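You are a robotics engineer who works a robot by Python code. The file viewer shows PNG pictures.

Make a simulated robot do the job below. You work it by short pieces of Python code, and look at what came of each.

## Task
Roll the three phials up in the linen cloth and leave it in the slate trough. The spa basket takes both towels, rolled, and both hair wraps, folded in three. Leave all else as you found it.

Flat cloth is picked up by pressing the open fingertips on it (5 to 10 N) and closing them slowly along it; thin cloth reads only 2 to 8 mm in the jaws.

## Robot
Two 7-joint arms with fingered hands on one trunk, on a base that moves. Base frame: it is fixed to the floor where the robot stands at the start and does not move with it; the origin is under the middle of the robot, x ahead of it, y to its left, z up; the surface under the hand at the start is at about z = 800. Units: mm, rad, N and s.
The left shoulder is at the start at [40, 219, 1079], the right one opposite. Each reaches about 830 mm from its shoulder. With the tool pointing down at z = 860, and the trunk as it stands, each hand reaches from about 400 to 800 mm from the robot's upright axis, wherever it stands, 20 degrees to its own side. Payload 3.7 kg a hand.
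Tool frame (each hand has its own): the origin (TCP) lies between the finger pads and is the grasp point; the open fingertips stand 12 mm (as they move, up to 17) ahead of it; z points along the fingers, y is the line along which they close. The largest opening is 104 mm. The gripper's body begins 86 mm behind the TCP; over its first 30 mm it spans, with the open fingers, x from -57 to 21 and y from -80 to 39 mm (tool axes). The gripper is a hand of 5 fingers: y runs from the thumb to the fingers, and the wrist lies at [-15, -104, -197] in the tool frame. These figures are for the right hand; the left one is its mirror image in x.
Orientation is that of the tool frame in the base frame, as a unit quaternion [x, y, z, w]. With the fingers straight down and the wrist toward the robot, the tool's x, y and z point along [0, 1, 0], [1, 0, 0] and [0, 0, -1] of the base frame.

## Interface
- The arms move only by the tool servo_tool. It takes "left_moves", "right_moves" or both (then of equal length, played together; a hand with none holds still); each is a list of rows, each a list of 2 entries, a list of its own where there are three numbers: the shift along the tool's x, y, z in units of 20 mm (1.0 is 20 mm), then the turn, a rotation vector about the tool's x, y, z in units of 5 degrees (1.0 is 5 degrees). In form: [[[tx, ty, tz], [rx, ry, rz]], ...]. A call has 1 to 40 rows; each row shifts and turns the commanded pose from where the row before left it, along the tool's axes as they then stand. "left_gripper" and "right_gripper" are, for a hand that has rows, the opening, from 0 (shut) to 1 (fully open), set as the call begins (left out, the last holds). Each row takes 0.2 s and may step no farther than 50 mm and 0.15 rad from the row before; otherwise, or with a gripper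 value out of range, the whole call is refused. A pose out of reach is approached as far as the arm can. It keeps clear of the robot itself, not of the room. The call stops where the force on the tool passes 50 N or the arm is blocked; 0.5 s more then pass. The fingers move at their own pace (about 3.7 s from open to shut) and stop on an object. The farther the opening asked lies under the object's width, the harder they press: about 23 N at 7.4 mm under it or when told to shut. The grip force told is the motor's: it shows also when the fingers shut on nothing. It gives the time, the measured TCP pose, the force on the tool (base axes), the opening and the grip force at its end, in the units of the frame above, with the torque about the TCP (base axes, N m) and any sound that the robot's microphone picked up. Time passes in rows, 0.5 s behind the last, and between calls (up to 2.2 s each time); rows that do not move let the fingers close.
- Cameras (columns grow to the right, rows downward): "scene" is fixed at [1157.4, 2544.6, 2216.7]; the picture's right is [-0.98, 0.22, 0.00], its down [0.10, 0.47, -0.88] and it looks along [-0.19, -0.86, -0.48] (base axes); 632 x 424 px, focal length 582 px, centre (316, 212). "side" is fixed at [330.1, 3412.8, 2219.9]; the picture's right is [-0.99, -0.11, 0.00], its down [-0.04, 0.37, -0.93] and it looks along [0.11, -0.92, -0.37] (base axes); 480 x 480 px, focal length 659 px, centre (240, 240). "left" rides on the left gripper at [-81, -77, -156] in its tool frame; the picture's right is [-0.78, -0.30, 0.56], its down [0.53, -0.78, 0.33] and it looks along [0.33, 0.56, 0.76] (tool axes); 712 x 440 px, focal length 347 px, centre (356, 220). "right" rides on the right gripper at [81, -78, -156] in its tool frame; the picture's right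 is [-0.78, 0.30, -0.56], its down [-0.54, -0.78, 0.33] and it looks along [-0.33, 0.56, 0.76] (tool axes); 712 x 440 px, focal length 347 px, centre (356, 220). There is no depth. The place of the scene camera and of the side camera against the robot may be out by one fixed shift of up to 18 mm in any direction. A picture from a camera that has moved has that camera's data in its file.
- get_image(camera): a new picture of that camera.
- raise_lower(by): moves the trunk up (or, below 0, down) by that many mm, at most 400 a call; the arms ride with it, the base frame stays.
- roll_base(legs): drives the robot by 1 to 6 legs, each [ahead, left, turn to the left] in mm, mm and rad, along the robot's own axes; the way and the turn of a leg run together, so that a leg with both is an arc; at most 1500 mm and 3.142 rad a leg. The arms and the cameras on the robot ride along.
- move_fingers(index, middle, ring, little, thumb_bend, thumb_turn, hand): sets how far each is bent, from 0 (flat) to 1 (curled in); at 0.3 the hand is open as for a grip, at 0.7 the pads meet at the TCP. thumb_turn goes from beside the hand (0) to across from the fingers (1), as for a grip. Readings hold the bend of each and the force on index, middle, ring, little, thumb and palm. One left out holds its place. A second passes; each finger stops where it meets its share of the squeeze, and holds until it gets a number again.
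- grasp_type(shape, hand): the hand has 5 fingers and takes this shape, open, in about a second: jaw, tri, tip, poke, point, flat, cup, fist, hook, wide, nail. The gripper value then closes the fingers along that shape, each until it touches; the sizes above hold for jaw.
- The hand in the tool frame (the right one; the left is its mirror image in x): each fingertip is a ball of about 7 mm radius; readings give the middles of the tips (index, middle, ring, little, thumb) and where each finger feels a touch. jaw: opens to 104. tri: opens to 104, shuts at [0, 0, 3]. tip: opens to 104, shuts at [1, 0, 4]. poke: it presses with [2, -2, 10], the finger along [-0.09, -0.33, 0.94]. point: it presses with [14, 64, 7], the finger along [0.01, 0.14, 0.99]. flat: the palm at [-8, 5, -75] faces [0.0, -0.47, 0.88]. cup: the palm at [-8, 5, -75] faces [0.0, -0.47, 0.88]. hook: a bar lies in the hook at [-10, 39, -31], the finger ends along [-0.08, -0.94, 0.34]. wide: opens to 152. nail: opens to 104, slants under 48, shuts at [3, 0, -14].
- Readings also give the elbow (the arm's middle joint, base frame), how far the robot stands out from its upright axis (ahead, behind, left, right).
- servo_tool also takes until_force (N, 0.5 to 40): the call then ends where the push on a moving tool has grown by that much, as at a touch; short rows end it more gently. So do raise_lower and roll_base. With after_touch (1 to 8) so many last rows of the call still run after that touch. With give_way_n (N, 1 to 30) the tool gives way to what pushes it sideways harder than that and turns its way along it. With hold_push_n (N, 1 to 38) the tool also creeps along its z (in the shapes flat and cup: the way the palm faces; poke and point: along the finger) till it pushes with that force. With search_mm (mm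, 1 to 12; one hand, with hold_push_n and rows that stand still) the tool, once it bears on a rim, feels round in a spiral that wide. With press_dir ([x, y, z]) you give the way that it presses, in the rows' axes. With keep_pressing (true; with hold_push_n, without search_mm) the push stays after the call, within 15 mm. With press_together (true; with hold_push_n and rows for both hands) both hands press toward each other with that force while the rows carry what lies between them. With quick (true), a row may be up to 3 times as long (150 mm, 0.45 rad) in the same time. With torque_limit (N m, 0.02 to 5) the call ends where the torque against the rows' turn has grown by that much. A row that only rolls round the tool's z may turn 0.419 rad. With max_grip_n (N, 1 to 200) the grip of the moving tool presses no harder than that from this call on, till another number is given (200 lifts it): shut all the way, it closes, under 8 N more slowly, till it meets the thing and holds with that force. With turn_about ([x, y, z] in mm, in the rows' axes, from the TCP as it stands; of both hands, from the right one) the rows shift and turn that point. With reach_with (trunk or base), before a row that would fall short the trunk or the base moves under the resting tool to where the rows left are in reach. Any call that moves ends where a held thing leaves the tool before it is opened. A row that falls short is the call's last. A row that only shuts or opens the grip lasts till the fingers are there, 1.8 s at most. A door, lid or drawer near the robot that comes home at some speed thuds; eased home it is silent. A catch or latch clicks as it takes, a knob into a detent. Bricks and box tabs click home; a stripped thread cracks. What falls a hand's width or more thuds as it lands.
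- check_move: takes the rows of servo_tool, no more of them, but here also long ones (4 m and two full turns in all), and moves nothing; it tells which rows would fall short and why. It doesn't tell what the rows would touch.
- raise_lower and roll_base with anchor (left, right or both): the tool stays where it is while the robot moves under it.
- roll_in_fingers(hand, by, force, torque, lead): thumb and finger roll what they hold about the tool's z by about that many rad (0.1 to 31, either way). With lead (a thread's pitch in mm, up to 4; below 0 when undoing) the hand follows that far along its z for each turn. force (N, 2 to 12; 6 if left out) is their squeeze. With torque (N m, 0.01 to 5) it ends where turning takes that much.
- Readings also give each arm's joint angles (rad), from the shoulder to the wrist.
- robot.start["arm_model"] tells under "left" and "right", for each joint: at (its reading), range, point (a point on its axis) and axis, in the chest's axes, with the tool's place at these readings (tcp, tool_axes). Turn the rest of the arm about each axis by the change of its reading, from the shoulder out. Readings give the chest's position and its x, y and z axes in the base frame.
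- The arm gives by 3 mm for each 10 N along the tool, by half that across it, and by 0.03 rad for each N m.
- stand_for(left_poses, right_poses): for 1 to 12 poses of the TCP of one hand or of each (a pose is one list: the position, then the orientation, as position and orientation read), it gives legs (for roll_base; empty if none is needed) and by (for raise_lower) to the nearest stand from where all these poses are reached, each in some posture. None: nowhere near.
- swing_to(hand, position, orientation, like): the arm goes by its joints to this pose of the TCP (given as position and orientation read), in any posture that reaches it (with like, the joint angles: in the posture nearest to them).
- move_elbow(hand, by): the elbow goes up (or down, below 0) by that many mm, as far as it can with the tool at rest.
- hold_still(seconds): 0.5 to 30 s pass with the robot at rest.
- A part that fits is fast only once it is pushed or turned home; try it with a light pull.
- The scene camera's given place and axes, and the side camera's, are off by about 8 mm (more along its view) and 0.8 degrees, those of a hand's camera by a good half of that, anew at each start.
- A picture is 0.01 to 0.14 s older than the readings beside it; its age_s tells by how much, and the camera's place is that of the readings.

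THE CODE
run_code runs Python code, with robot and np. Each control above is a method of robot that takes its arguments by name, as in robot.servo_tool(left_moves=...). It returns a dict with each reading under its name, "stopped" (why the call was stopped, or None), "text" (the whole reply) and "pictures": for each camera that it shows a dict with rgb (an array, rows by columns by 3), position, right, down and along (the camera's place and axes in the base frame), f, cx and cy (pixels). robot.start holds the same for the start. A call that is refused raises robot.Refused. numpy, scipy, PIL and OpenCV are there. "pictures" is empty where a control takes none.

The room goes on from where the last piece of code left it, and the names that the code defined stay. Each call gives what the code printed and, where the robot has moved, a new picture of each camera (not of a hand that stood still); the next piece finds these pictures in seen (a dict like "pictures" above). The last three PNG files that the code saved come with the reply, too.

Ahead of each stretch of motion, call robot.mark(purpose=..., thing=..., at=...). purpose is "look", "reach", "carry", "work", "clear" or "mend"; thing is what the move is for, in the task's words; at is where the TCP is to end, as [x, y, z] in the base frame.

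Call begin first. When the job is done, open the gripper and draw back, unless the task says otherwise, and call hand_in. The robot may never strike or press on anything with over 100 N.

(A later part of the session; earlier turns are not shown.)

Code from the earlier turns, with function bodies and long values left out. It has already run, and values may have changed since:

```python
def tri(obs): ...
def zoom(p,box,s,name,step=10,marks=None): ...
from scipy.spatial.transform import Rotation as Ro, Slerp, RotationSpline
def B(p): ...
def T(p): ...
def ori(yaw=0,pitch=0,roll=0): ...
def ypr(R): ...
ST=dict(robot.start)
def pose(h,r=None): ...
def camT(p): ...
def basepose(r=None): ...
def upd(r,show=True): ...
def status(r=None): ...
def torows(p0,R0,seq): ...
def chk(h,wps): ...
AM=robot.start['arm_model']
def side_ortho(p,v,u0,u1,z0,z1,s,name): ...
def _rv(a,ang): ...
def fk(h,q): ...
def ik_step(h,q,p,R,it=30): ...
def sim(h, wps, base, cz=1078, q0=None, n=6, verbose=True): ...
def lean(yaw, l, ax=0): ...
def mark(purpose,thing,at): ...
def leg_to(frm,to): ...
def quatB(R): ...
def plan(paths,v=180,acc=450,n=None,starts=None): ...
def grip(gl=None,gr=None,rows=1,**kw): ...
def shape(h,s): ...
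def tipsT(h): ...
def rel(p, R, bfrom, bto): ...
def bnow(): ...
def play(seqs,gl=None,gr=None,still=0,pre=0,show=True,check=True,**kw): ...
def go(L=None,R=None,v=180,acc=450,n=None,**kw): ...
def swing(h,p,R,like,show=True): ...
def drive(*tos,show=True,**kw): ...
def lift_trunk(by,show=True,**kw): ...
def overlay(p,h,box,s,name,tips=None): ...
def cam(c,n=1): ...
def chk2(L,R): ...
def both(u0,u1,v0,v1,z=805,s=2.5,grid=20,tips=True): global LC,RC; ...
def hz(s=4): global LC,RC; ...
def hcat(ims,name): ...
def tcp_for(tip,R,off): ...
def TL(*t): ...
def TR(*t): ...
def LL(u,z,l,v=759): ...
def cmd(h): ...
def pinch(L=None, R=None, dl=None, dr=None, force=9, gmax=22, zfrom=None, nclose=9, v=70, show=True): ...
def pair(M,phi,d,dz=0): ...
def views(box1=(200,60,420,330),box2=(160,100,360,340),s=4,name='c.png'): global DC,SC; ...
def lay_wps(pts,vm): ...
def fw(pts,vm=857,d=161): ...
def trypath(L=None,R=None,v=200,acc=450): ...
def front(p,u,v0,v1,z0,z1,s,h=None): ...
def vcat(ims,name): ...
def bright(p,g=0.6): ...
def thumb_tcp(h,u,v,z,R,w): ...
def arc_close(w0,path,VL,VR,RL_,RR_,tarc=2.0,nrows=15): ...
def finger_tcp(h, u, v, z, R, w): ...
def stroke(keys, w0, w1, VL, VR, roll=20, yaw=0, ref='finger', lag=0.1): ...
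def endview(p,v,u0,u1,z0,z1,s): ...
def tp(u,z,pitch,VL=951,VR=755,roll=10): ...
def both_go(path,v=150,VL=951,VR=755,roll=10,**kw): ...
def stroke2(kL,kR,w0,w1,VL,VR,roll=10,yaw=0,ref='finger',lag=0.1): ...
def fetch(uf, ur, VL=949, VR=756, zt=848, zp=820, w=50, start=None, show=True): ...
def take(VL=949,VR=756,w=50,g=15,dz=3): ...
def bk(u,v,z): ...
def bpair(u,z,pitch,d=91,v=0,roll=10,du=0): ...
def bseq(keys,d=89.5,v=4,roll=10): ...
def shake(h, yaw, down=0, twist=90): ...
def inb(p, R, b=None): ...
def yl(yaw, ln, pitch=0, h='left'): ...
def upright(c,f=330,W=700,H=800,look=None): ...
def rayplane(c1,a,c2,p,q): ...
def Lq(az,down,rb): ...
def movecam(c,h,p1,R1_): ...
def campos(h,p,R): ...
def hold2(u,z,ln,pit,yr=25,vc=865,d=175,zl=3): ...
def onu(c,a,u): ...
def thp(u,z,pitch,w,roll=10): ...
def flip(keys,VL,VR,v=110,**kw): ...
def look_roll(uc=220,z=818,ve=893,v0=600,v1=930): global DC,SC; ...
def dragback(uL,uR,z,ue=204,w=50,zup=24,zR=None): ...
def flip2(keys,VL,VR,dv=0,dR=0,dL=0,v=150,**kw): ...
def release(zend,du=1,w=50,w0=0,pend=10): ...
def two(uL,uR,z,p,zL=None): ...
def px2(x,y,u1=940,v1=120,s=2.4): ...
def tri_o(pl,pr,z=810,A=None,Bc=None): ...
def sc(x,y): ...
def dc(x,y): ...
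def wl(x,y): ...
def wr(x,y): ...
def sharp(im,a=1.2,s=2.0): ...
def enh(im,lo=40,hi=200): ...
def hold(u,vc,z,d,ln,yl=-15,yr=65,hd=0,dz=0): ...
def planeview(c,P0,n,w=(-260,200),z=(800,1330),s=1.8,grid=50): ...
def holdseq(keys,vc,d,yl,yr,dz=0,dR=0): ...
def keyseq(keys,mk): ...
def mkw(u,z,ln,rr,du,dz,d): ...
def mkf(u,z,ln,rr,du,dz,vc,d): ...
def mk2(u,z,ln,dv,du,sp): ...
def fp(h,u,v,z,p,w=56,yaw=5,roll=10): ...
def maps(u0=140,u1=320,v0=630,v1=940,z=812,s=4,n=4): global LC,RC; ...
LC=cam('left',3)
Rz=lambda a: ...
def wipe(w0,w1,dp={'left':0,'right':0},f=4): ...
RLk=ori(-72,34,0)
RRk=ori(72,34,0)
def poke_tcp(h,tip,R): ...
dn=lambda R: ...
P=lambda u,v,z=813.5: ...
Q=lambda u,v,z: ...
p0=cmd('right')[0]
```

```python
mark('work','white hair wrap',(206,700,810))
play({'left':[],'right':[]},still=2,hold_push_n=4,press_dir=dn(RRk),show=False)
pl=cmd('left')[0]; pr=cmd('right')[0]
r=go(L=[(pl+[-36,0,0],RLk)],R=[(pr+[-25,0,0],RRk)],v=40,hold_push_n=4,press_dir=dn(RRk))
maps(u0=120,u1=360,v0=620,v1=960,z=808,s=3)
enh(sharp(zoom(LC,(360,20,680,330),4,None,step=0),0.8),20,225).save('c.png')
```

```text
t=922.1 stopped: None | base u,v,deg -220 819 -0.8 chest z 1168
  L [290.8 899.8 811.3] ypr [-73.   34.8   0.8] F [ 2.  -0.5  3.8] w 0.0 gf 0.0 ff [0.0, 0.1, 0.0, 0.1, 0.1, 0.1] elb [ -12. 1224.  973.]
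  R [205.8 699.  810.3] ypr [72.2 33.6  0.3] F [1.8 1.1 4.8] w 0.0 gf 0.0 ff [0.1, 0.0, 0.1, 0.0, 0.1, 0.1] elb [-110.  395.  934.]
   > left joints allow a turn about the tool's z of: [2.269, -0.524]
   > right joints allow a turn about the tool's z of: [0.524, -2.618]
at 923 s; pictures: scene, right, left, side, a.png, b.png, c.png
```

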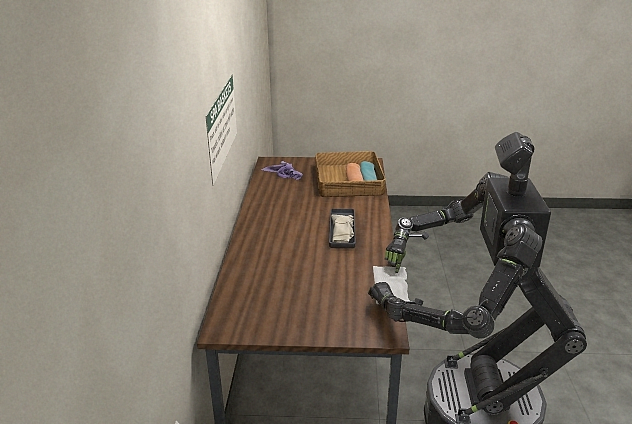

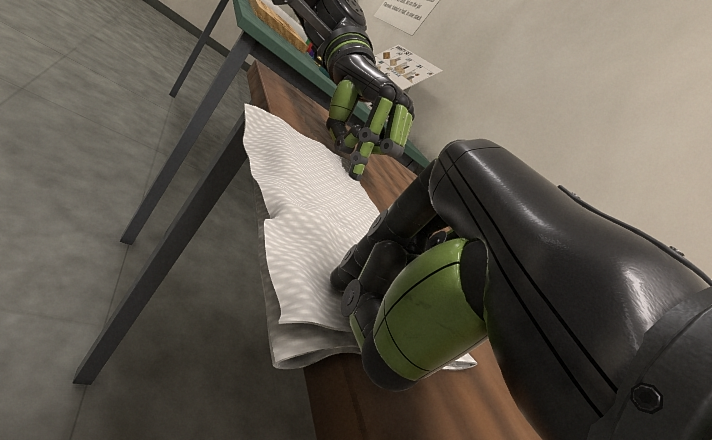

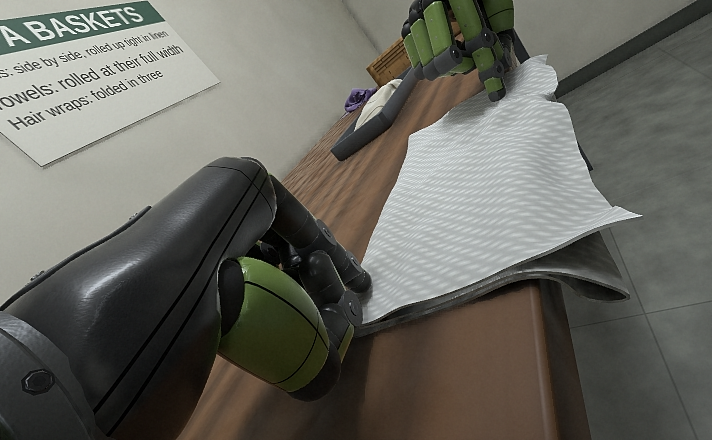

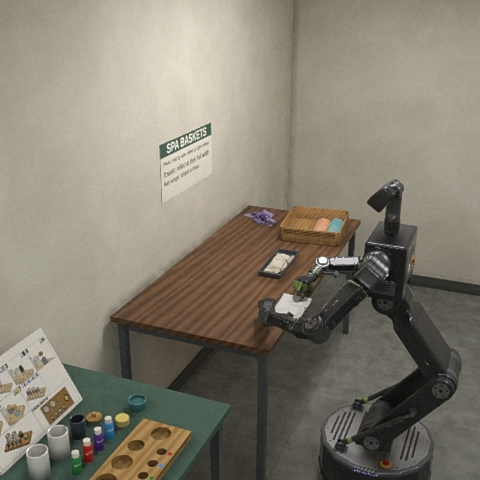

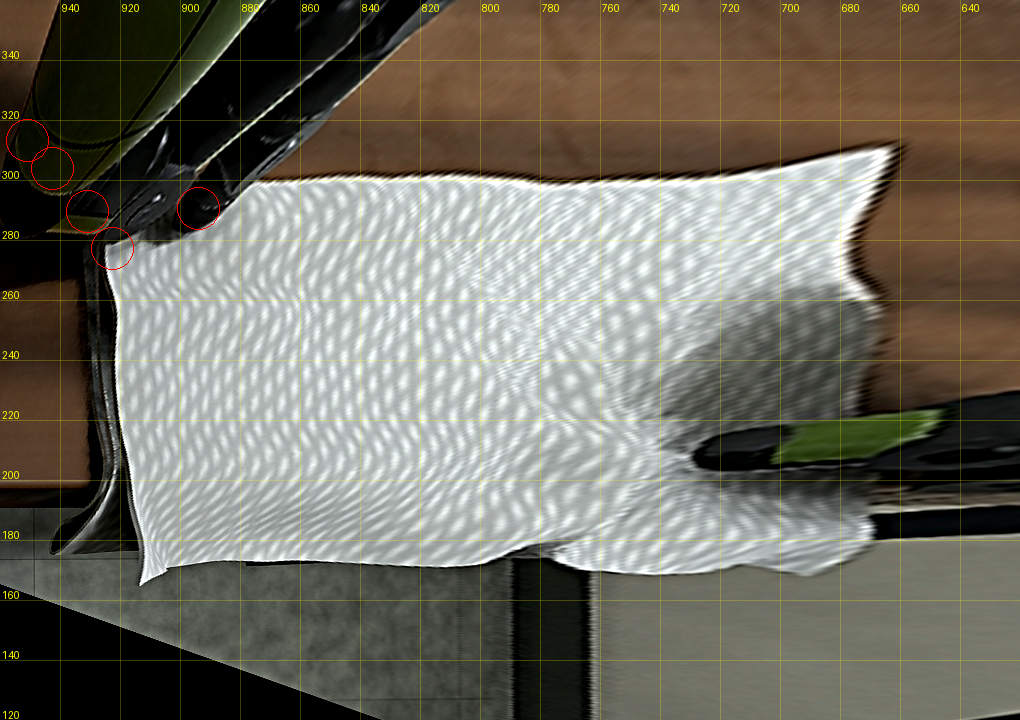

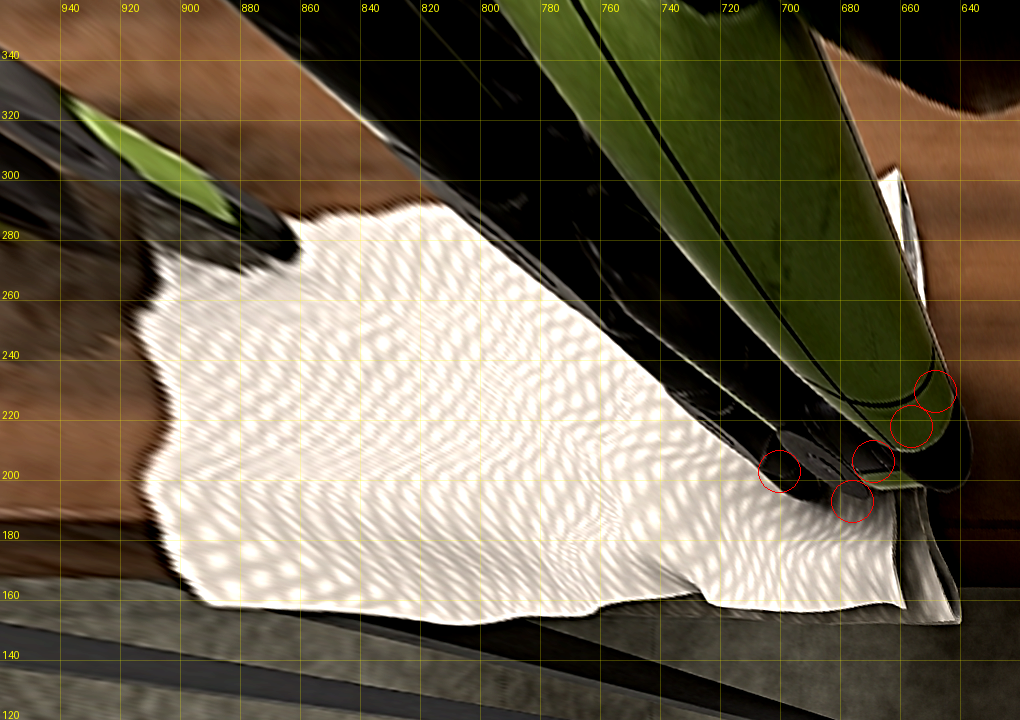

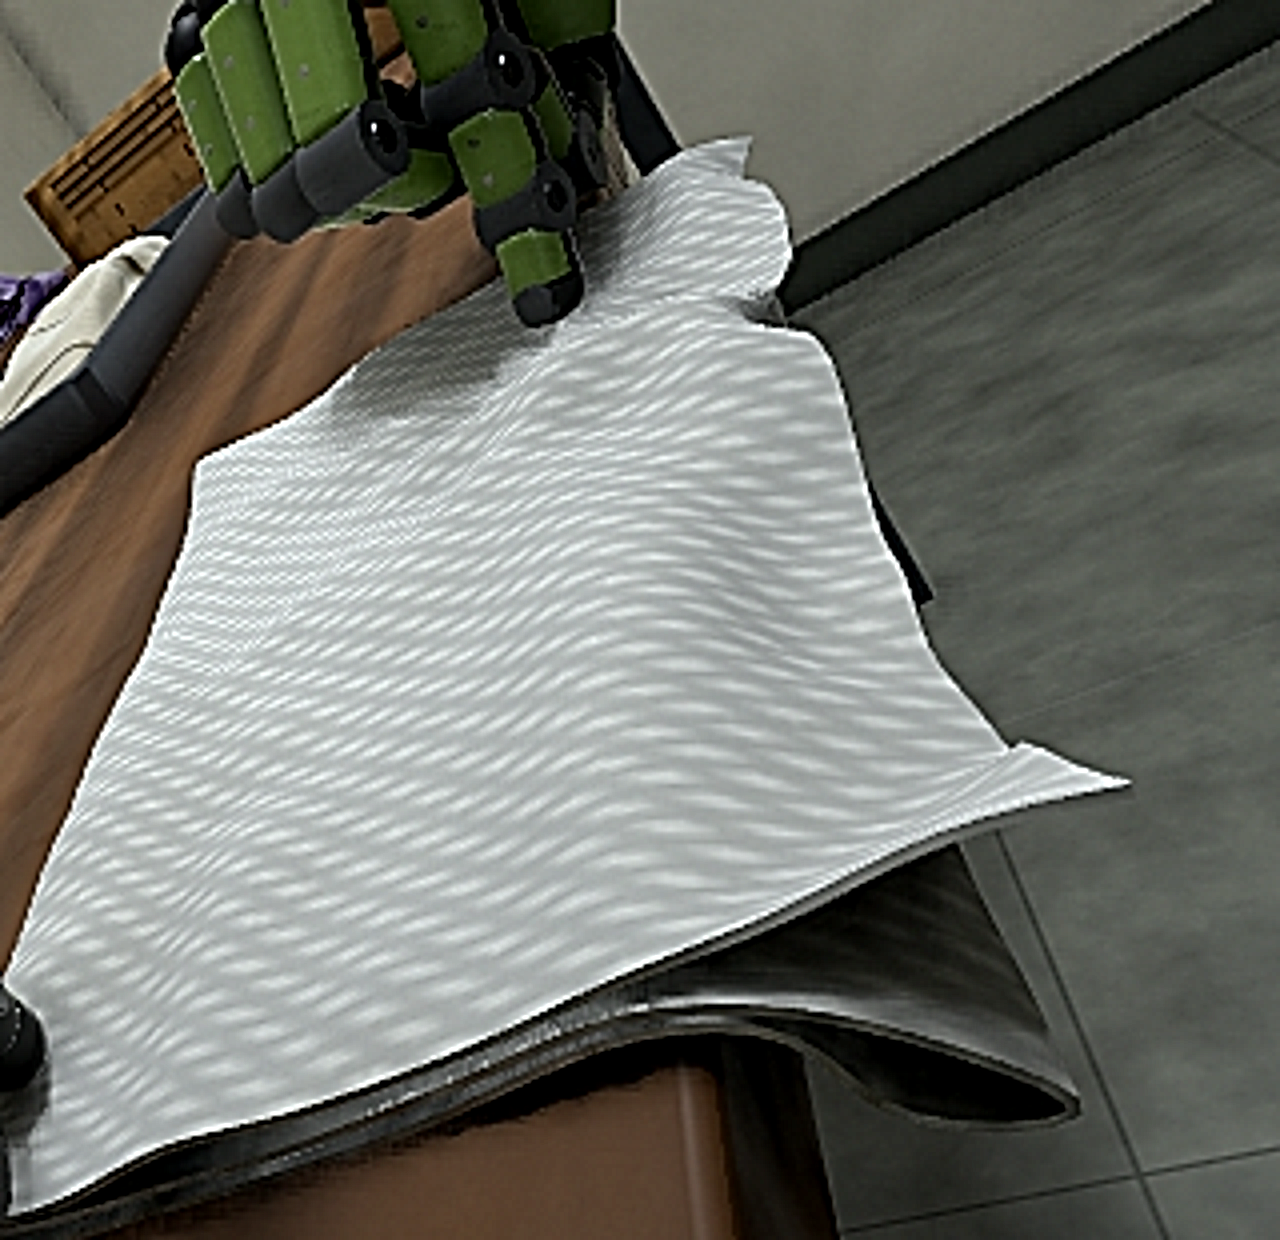

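```python
VL,VR=893,693
for h,V,s in(('left',VL,-1),('right',VR,1)):
    R=ori(0,50,s*10); p=finger_tcp(h,204,V,822,R,60); print(h,p,campos(h,p,R))
```

```text
left [180.7 893.  797.4] [  2.1 840.3 845.5]
right [174.7 693.  794.4] [ -3.9 745.7 842.5]
at 923 s; pictures: none, as the robot has not moved
```

```python
mark('reach','white hair wrap',(178,793,796))
pl=pose('left')[0]; pr=pose('right')[0]
r=go(L=[(pl+[0,0,25],RLk),((265,915,885),ori(-40,38,-5))],R=[(pr+[0,0,25],RRk),((240,680,885),ori(40,38,5))],v=170,show=False)
shape('left','jaw'); shape('right','jaw')
drive((-290,793,0))
a=thp(128,790,46,60); b=thp(140,764,50,60); c=thp(156,764,50,60)
print(trypath(L=[((165,897,872),ori(-8,42,-10)),a[0],b[0],c[0]],R=[((160,690,870),ori(8,42,10)),a[1],b[1],c[1]]))
print(tipsT('left'),tipsT('right'))
```

```text
t=929.1 stopped: None | base u,v,deg -288 787 0.4 chest z 1168
  L [192.  897.3 883.3] ypr [-40.2  38.7  -4.6] F [ 0.9 -0.8 -0.6] w 103.6 gf 0.0 ff [0.0, 0.1, 0.1, 0.0, 0.0, 0.1] elb [ -89. 1274. 1098.]
  R [173.  662.4 884.9] ypr [41.4 37.3  5.2] F [0.7 0.7 0.6] w 97.0 gf 0.0 ff [0.0, 0.0, 0.1, 0.0, 0.1, 0.1] elb [-200.  343.  953.]
N=9 every row is in reach
[[224.4 861.7 917.8]
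 [237.  873.5 916.6]
 [246.6 887.1 918.8]
 [247.1 909.  931.2]
 [157.2 926.8 845.1]] [[202.8 697.8 915.3]
 [217.1 687.6 917. ]
 [227.8 674.8 919.3]
 [229.9 653.7 931.9]
 [137.6 632.1 848.4]]
at 930 s; pictures: scene, right, left, side
```

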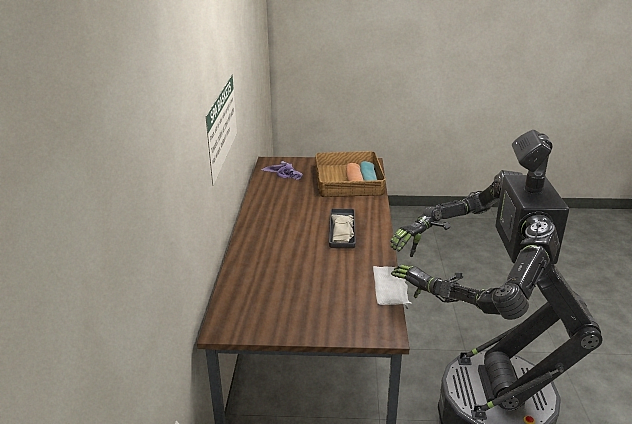

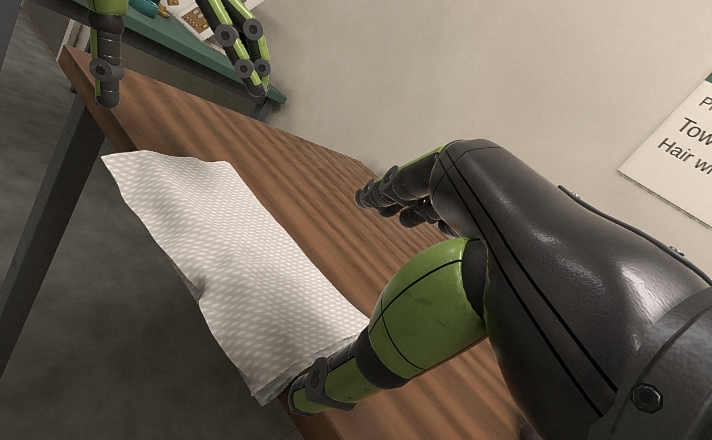

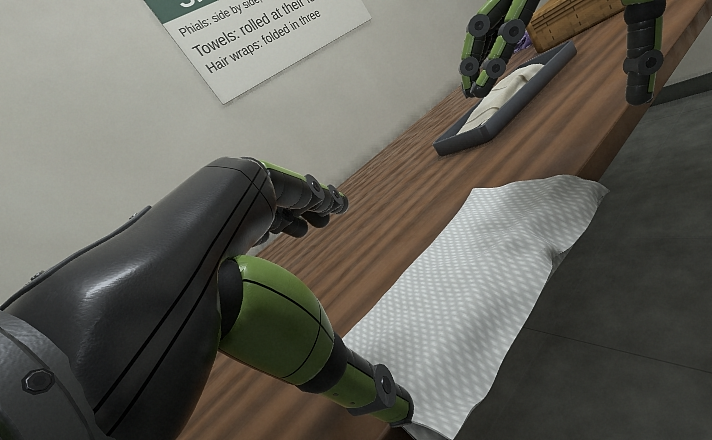

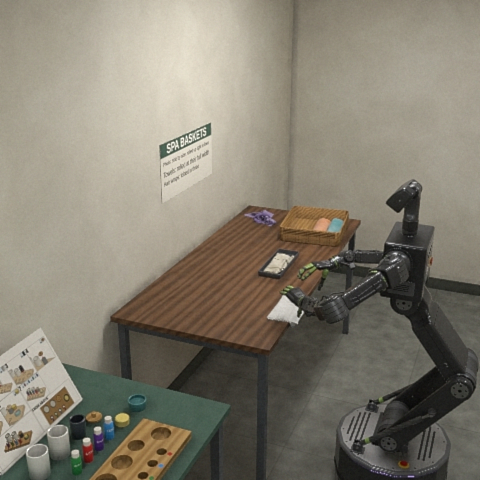

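```python
mark('reach','white hair wrap',(178,793,796))
r=go(L=[((160,897,868),ori(-10,42,-10)),a[0],b[0],c[0]],R=[((152,688,866),ori(10,42,10)),a[1],b[1],c[1]],v=150,gl=60/104,gr=60/104)
print(tipsT('left'),tipsT('right'))
maps(u0=120,u1=360,v0=620,v1=960,z=806,s=3)
```

```text
t=934.9 stopped: None | base u,v,deg -288 787 0.4 chest z 1168
  L [184.5 893.8 794.9] ypr [ -0.8  50.7 -10.2] F [ 0.8 -0.8 -0.7] w 59.4 gf 0.2 ff [0.0, 0.1, 0.0, 0.0, 0.0, 0.1] elb [ -67. 1195.  987.]
  R [176.1 692.6 790.9] ypr [ 0.5 49.5  9.6] F [0.7 0.7 0.6] w 59.7 gf 0.0 ff [0.0, 0.0, 0.0, 0.1, 0.0, 0.0] elb [-327.  598.  862.]
   > left joints allow a turn about the tool's z of: [2.094, -2.618]
   > right joints allow a turn about the tool's z of: [0.0, -2.443]
[[210.7 887.6 822.1]
 [213.3 904.  819.9]
 [211.6 920.4 820.9]
 [206.6 938.  827.7]
 [162.4 894.1 763.3]] [[202.7 700.1 816.7]
 [204.6 683.5 815.9]
 [205.2 666.8 816.7]
 [199.2 648.7 824.1]
 [153.6 693.5 759.7]]
at 935 s; pictures: scene, right, left, side, a.png, b.png
```

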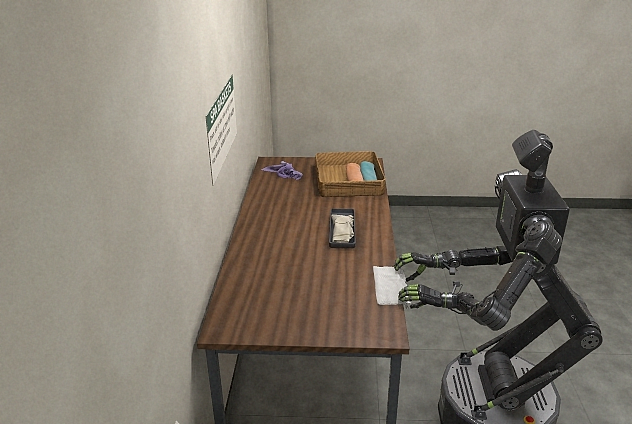

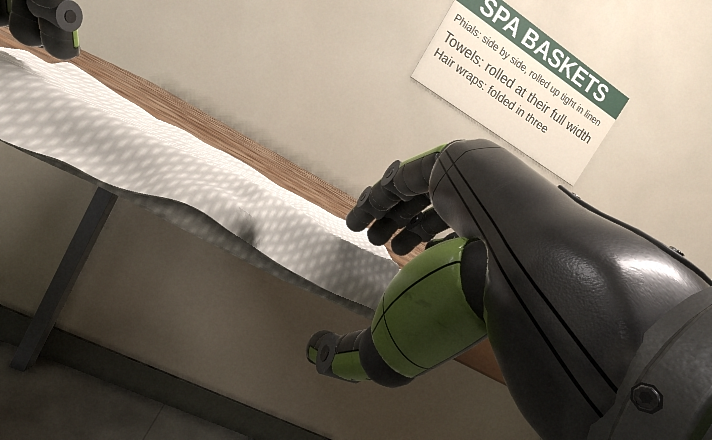

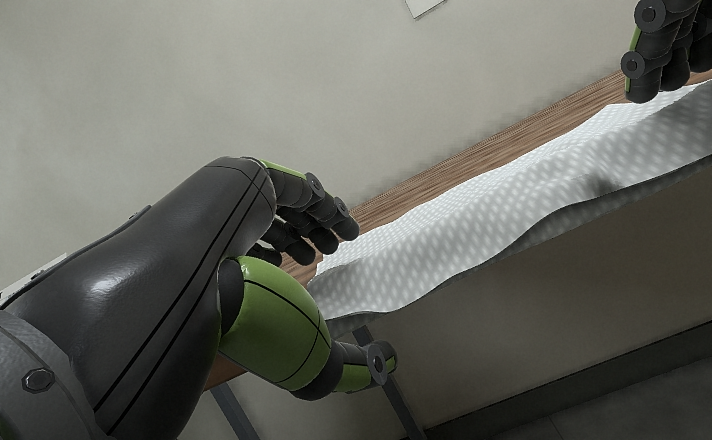

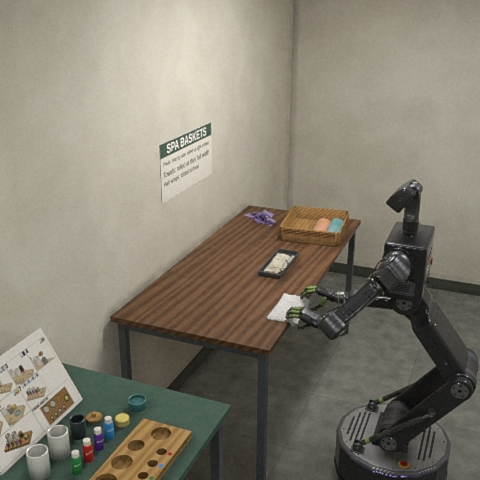

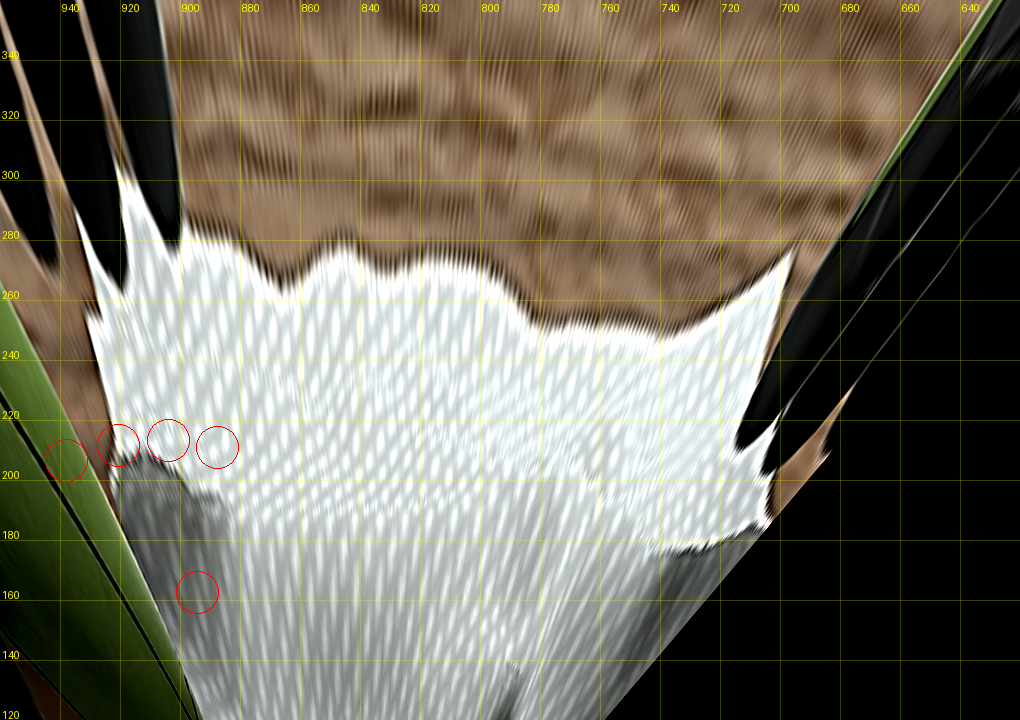

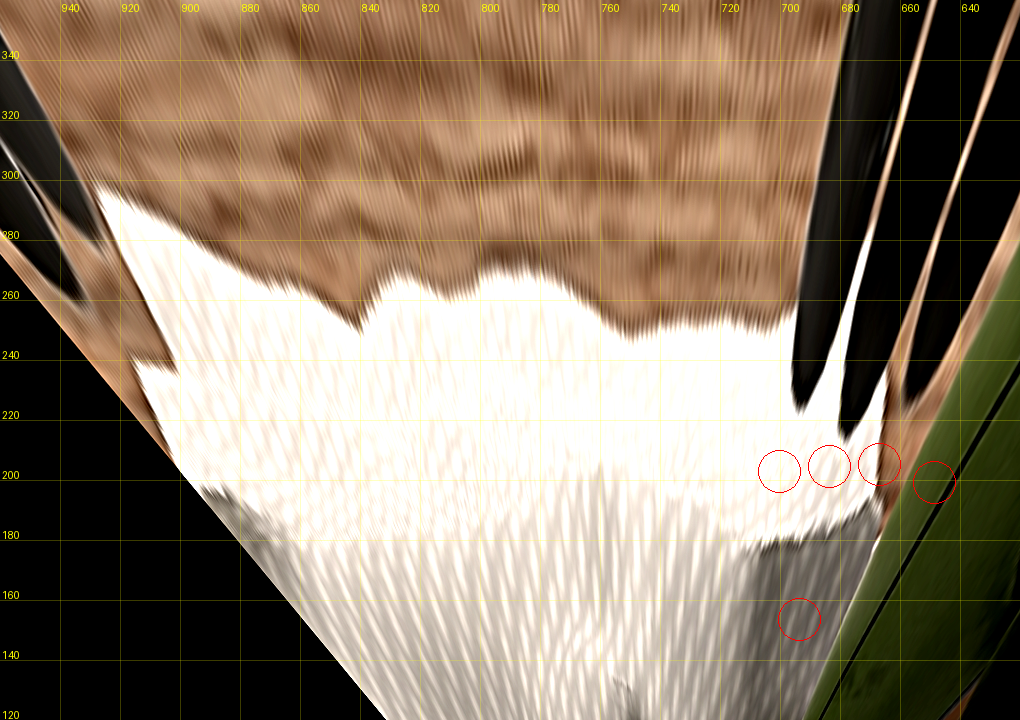

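```python
print(ST['right_joint angles'],AM['right']['range'])
mark('reach','white hair wrap',(191,793,821))
take(VL,VR,w=60,g=15,dz=3)
print(tipsT('left'),tipsT('right'))
```

```text
[-0.309, -0.072, -0.171, 1.848, -0.258, -0.038, 0.248] [[-1.15192, 2.96706], [-0.40143, 2.56563], [-2.56563, 2.56563], [0.03491, 2.51327], [-2.86234, 2.86234], [-2.00713, 2.00713], [-3.00197, 3.00197]]
t=937.8 stopped: None | base u,v,deg -288 787 0.4 chest z 1168
  L [192.3 892.8 823. ] ypr [ -0.4  62.8 -10.6] F [ 0.8 -0.7 -0.7] w 0.0 gf 14.9 ff [0.0, 0.0, 0.0, 0.1, 0.0, 0.0] elb [ -68. 1188.  978.]
  R [186.9 693.  820.2] ypr [ 1.6 61.5  8.7] F [0.5 0.7 0.3] w 0.0 gf 15.1 ff [0.0, 0.0, 0.1, 0.1, 0.0, 0.0] elb [-317.  585.  858.]
   > left joints allow a turn about the tool's z of: [2.269, -2.793]
   > right joints allow a turn about the tool's z of: [0.175, -5.236]
[[195.8 886.1 824.1]
 [199.2 902.5 822.6]
 [196.5 921.1 820.3]
 [190.7 936.9 826.3]
 [191.  892.6 810.9]] [[191.5 695.7 821.3]
 [193.5 682.8 818. ]
 [191.9 665.4 818.5]
 [184.5 649.2 825. ]
 [185.2 692.7 807.9]]
at 938 s; pictures: scene, right, left, side
```

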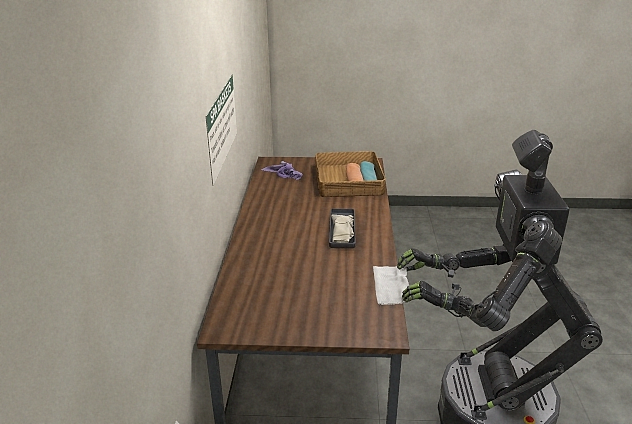

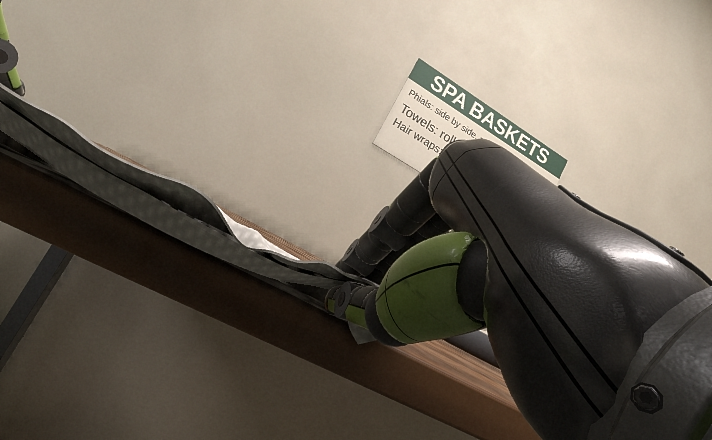

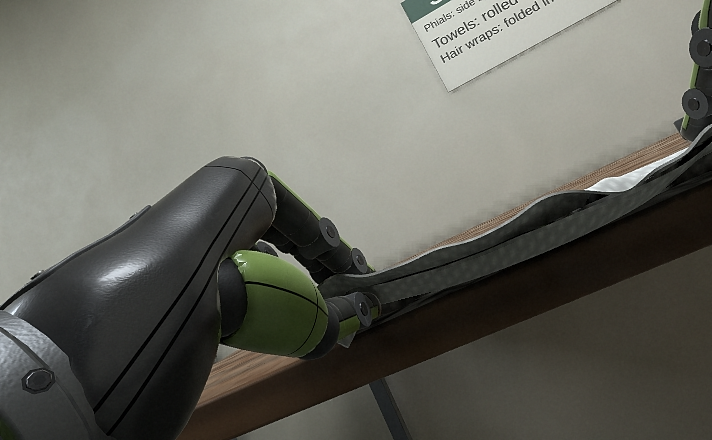

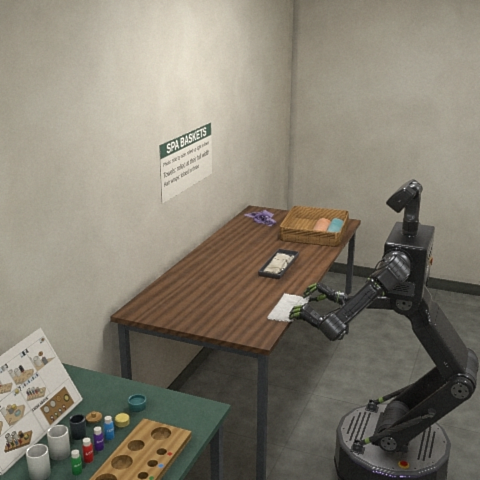

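```python
mark('carry','white hair wrap',(300,793,1015))
W=[tp(u,z,p,VL,VR) for u,z,p in [(205,860,54),(232,910,36),(265,965,20),(300,1018,12)]]
print(trypath(L=[w[0] for w in W],R=[w[1] for w in W],v=130))
r=go(L=[w[0] for w in W],R=[w[1] for w in W],v=130,acc=350)
print(ST['right_joint angles'],ST['left_joint angles'])
```

```text
N=13 left hand would fall short: row 7, 8, 9, 10, 11, 12, 13 (row 7: joint 5 at its end (1 is at the shoulder); short by 12.0 mm and 0.07 rad; another posture of the arm reaches the last pose; with reach_with the robot looks for a place from which the rows are in reach)
left hand would fall short: row 7, 8, 9, 10, 11, 12, 13 (row 7: joint 5 at its end (1 is at the shoulder); short by 13.0 mm and 0.07 rad; another posture of the arm reaches the last pose; with reach_with the robot looks for a place from which the rows are in reach)
left fingertips at the last pose, as now bent (base frame): [[526.0, 774.0, 1017.0], [530.0, 790.0, 1014.0], [532.0, 808.0, 1014.0], [538.0, 824.0, 1024.0], [514.0, 783.0, 1013.0]]
right fingertips at the last pose, as now bent (base frame): [[476.0, 594.0, 1011.0], [471.0, 581.0, 1007.0], [465.0, 565.0, 1009.0], [461.0, 549.0, 1019.0], [461.0, 595.0, 1007.0]]
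Traceback (most recent call last):
  File "code280", line 4, in <module>
    r=go(L=[w[0] for w in W],R=[w[1] for w in W],v=130,acc=350)
  File "code15", line 35, in go
    return play(plan(paths,v,acc,n,starts={h:cmd(h) for h in paths}),**kw)
  File "code15", line 19, in play
    if 'fall short' in t: print(t); raise RuntimeError('would fall short')
                                    ^^^^^^^^^^^^^^^^^^^^^^^^^^^^^^^^^^^^^^
RuntimeError: would fall short
at 938 s; pictures: scene, side
```

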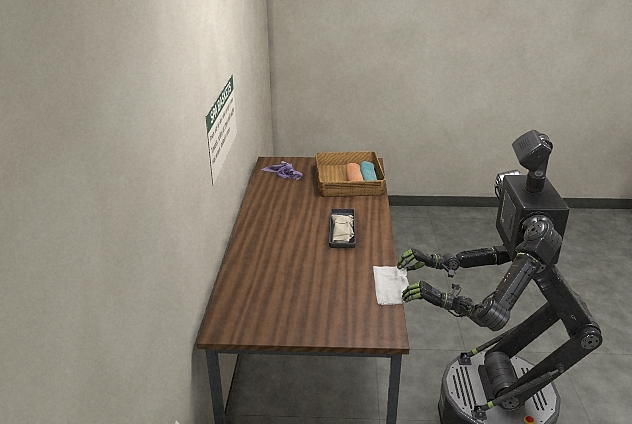

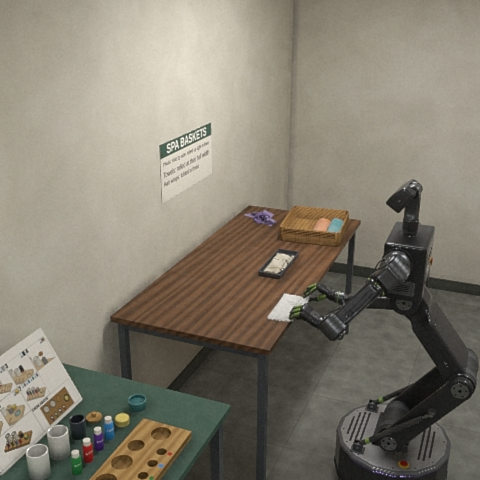

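```python
print(ST['left_joint angles'],AM['left']['range'])
q,_=sim('left',[w[0] for w in W],(-288,787,0.4),cz=1168)
for keys in ([(205,860,58),(232,910,48),(265,965,36),(300,1018,25)],[(225,860,54),(275,910,36),(325,965,20),(360,1018,12)],[(205,880,62),(215,940,60),(240,990,40),(300,1018,12)]):
    W2=[tp(u,z,p,VL,VR) for u,z,p in keys]
    print(trypath(L=[w[0] for w in W2],R=[w[1] for w in W2],v=130))
```

```text
[0.789, 0.651, -1.864, 1.754, 1.972, 1.428, -0.915] [[-1.15192, 2.96706], [-0.40143, 2.56563], [-2.56563, 2.56563], [0.03491, 2.51327], [-2.86234, 2.86234], [-2.00713, 2.00713], [-3.00197, 3.00197]]
  err 0 0.00 q [ 0.73  0.75 -1.59  1.94  2.19  1.21 -1.15] margin 0.57 j4 elbow [ -87. 1207.  986.] wrist [ -6. 942. 888.]
  err 9 0.05 q [ 0.89  0.78 -1.37  2.1   2.84  1.13 -1.53] margin 0.02 j5 elbow [ -65. 1216. 1022.] wrist [  40.  942. 1004.]
  err 48 0.24 q [ 0.44 -0.21 -0.07  2.01  2.84  1.45 -2.98] margin 0.02 j5 elbow [-100.  938.  897.] wrist [ 101.  942. 1111.]
  err 33 0.23 q [ 0.75 -0.28  0.04  1.78  2.84  1.65 -2.98] margin 0.02 j5 elbow [-28. 919. 959.] wrist [ 159.  942. 1184.]
N=11 left hand would fall short: row 7, 8, 9, 10, 11 (row 7: joint 5 at its end (1 is at the shoulder); short by 10.0 mm and 0.035 rad; another posture of the arm reaches the last pose; with reach_with the robot looks for a place from which the rows are in reach)
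N=13 left hand would fall short: row 7, 8, 9, 10, 11, 12, 13 (row 7: joint 5 at its end (1 is at the shoulder); short by 18.0 mm and 0.07 rad; another posture of the arm reaches the last pose; with reach_with the robot looks for a place from which the rows are in reach)
N=16 left hand would fall short: row 10, 11, 12, 13, 14, 15, 16 (row 10: joint 5 at its end (1 is at the shoulder); short by 10.0 mm and 0.087 rad; another posture of the arm reaches the last pose; with reach_with the robot looks for a place from which the rows are in reach)
at 938 s; pictures: scene, side
```

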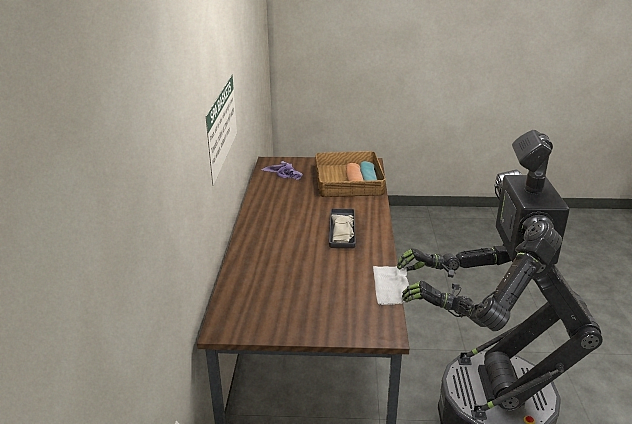

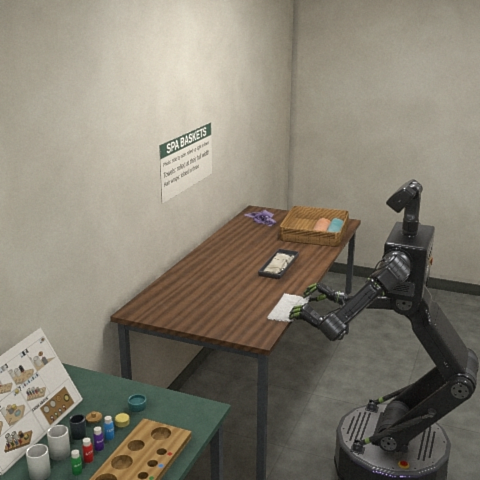

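```python
def swivel(h,p,R,base,cz,q0,steps=14,dirn=1):
    Rb=Ro.from_euler('z',base[2],degrees=True).as_matrix(); c=np.array([base[0],base[1],cz])
    a=Rb.T@(np.array(p,float)-c); Q=Rb.T@R; q=np.array(q0,float); out=[]
    def conv(q):
        for k in range(40):
            pp,RR,pts,ax=fk(h,q); e=np.r_[(a-pp)/300,Ro.from_matrix(Q@RR.T).as_rotvec()]
            J=np.vstack([np.cross(ax,pp-pts).T/300,ax.T]); dq=J.T@np.linalg.solve(J@J.T+1e-5*np.eye(6),e); q=q+dq*min(1,0.2/(np.abs(dq).max()+1e-9))
        return q,J,pts
    q,J,pts=conv(q); nprev=None
    for s in range(steps):
        print('   ',np.array2string(q,precision=2),'elbow',(Rb@pts[3]+c).round())
        for k in range(4):
            n=np.linalg.svd(J)[2][-1]
            if nprev is None:
                n=n*np.sign(fk(h,q+1e-3*n)[2][3][2]-pts[3][2])*dirn
            else: n=n*np.sign(n@nprev)
            nprev=n; q,J,pts=conv(q+0.07*n)
    return q
q0=ST['left_joint angles']
print('down now'); swivel('left',*pose('left'),(-288,787,.4),1168,q0,12,-1)
print('up now'); qu=swivel('left',*pose('left'),(-288,787,.4),1168,q0,4,1)
print('carry'); swivel('left',*W[-1][0],(-288,787,.4),1168,qu,7,-1)
print('basket'); swivel('left',*bpair(148,930,10,d=100)[0],(-140,-277,5.5),1168,qu,7,-1)
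```

```text
down now
    [ 0.79  0.66 -1.87  1.75  1.97  1.42 -0.9 ] elbow [ -70. 1185.  981.]
    [ 0.65  0.68 -1.68  1.75  1.88  1.31 -0.94] elbow [ -97. 1191.  962.]
    [ 0.51  0.68 -1.49  1.75  1.8   1.19 -0.97] elbow [-125. 1191.  944.]
    [ 0.36  0.66 -1.29  1.75  1.72  1.07 -1.  ] elbow [-153. 1186.  927.]
    [ 0.23  0.62 -1.11  1.75  1.63  0.95 -1.02] elbow [-182. 1176.  910.]
    [ 0.1   0.56 -0.93  1.75  1.54  0.82 -1.02] elbow [-210. 1160.  895.]
    [-0.    0.48 -0.76  1.75  1.42  0.68 -1.  ] elbow [-238. 1138.  881.]
    [-0.09  0.38 -0.61  1.75  1.28  0.55 -0.95] elbow [-261. 1112.  870.]
    [-0.15  0.29 -0.49  1.75  1.11  0.44 -0.86] elbow [-279. 1085.  863.]
    [-0.19  0.21 -0.4   1.75  0.91  0.36 -0.73] elbow [-292. 1062.  859.]
    [-0.22  0.14 -0.33  1.75  0.71  0.31 -0.57] elbow [-299. 1043.  857.]
    [-0.23  0.09 -0.28  1.75  0.5   0.27 -0.4 ] elbow [-304. 1027.  857.]
up now
    [ 0.79  0.66 -1.87  1.75  1.97  1.42 -0.9 ] elbow [ -70. 1185.  981.]
    [ 0.92  0.62 -2.05  1.75  2.06  1.53 -0.84] elbow [ -42. 1175. 1000.]
    [ 1.05  0.55 -2.23  1.75  2.16  1.65 -0.78] elbow [ -17. 1159. 1019.]
    [ 1.15  0.46 -2.4   1.75  2.27  1.75 -0.7 ] elbow [   7. 1136. 1038.]
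carry
    [ 2.29  0.34 -2.57  1.77  4.11  0.48 -1.2 ] elbow [ -13. 1102. 1356.]
    [ 2.2   0.45 -2.42  1.77  4.14  0.6  -1.36] elbow [  -8. 1131. 1330.]
    [ 2.1   0.54 -2.25  1.77  4.13  0.71 -1.48] elbow [  -3. 1155. 1300.]
    [ 1.97  0.61 -2.07  1.77  4.11  0.83 -1.59] elbow [   1. 1172. 1267.]
    [ 1.84  0.65 -1.88  1.77  4.07  0.93 -1.69] elbow [   4. 1184. 1233.]
    [ 1.69  0.68 -1.68  1.77  4.03  1.03 -1.78] elbow [   6. 1190. 1199.]
    [ 1.55  0.68 -1.49  1.77  3.98  1.12 -1.87] elbow [   7. 1190. 1165.]
basket
    [ 2.    0.   -2.97  1.19  4.06  0.02 -0.88] elbow [ 173.  -32. 1284.]
    [ 2.    0.01 -2.96  1.19  4.25  0.03 -1.08] elbow [ 173.  -29. 1284.]
    [ 2.    0.03 -2.93  1.19  4.43  0.04 -1.29] elbow [ 173.  -24. 1283.]
    [ 1.98  0.09 -2.83  1.19  4.54  0.11 -1.5 ] elbow [ 172.   -6. 1278.]
    [ 1.94  0.19 -2.65  1.19  4.5   0.23 -1.63] elbow [ 170.   23. 1265.]
    [ 1.87  0.29 -2.46  1.19  4.43  0.35 -1.73] elbow [ 168.   49. 1246.]
    [ 1.79  0.36 -2.26  1.19  4.35  0.46 -1.83] elbow [ 164.   69. 1223.]
at 938 s; pictures: none, as the robot has not moved
```

```python
r=upd(robot.move_elbow(hand='left',by=-125))
print(ST['left_joint angles'])
print(trypath(L=[w[0] for w in W],R=[w[1] for w in W],v=130))
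```

```text
t=940.6 stopped: None | base u,v,deg -288 787 0.4 chest z 1168
  L [191.2 891.6 821.5] ypr [ -0.2  62.6 -10.9] F [ 0.4 -5.5 -0.6] w 0.0 gf 15.1 ff [0.1, 0.0, 0.1, 0.0, 0.0, 0.0] elb [-298. 1047.  857.]
  R [186.4 694.3 820.4] ypr [ 1.2 61.5  9.1] F [0.7 5.4 0.3] w 0.0 gf 14.8 ff [0.1, 0.1, 0.1, 0.0, 0.0, 0.0] elb [-316.  586.  858.]
[-0.209, 0.141, -0.351, 1.749, 0.764, 0.319, -0.63]
N=13 every row is in reach
at 941 s; pictures: scene, side
```

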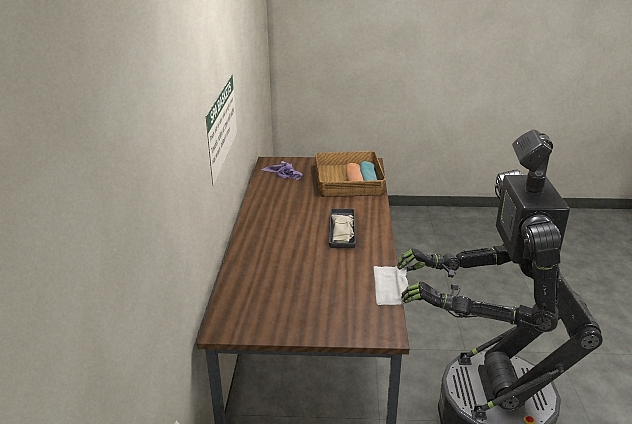

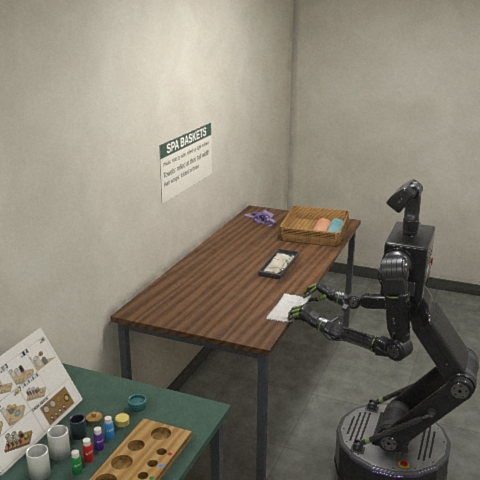

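```python
VL,VR=889,695
W=[tp(u,z,p,VL,VR) for u,z,p in [(205,860,54),(232,910,36),(265,965,20),(300,1018,12)]]
r=go(L=[w[0] for w in W],R=[w[1] for w in W],v=130,acc=350)
print(ST['right_joint angles'],ST['left_joint angles'])
```

```text
t=944.9 stopped: None | base u,v,deg -288 787 0.4 chest z 1168
  L [ 303.6  886.3 1020.4] ypr [ -0.8  13.  -10.2] F [ 0.7 -0.7 -0.9] w 0.0 gf 14.7 ff [0.0, 0.1, 0.0, 0.0, 0.1, 0.0] elb [  -3. 1071.  979.]
  R [ 301.8  697.  1013.8] ypr [ 0.5 11.3  9.8] F [ 0.5  0.5 -0.3] w 0.0 gf 14.7 ff [0.1, 0.1, 0.0, 0.1, 0.1, 0.0] elb [ -5. 532. 969.]
   > left joints allow a turn about the tool's z of: [2.443, -0.873]
   > right joints allow a turn about the tool's z of: [1.047, -2.443]
[0.827, 0.15, -0.387, 1.778, 0.258, -1.641, 0.524] [0.859, 0.22, -0.452, 1.785, 0.328, -1.595, 0.586]
at 945 s; pictures: scene, right, left, side
```

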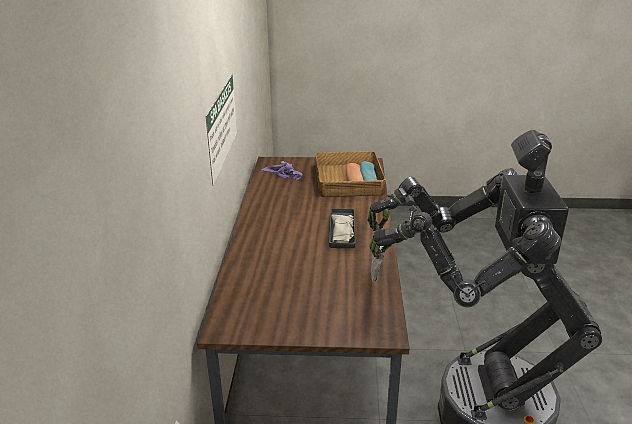

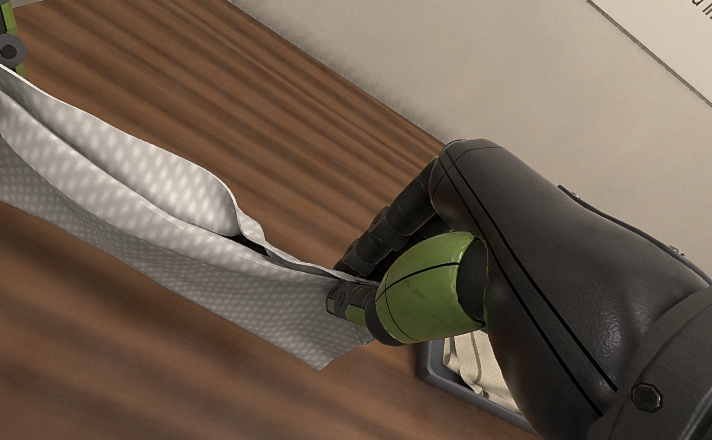

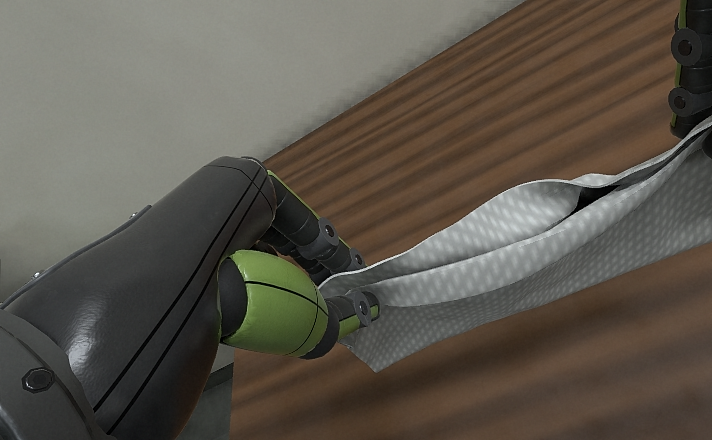

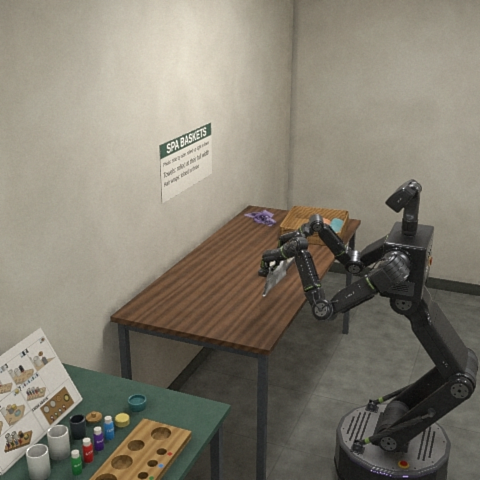

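```python
mark('carry','white hair wrap',(445,-203,1015))
r=drive((-143,-262,5.5))
```

```text
t=951.6 stopped: None | base u,v,deg -148 -247 5.4 chest z 1168
  L [ 435.6  -94.5 1020.4] ypr [  4.4  12.8 -10.2] F [ 0.8 -0.4 -0.9] w 0.0 gf 14.8 ff [0.0, 0.0, 0.0, 0.0, 0.0, 0.1] elb [112.  60. 979.]
  R [ 451.  -283.3 1013.4] ypr [ 5.8 11.4  9.8] F [ 0.6  0.6 -0.1] w 0.0 gf 14.9 ff [0.0, 0.0, 0.0, 0.0, 0.0, 0.1] elb [ 160. -476.  968.]
at 952 s; pictures: scene, right, left, side
```

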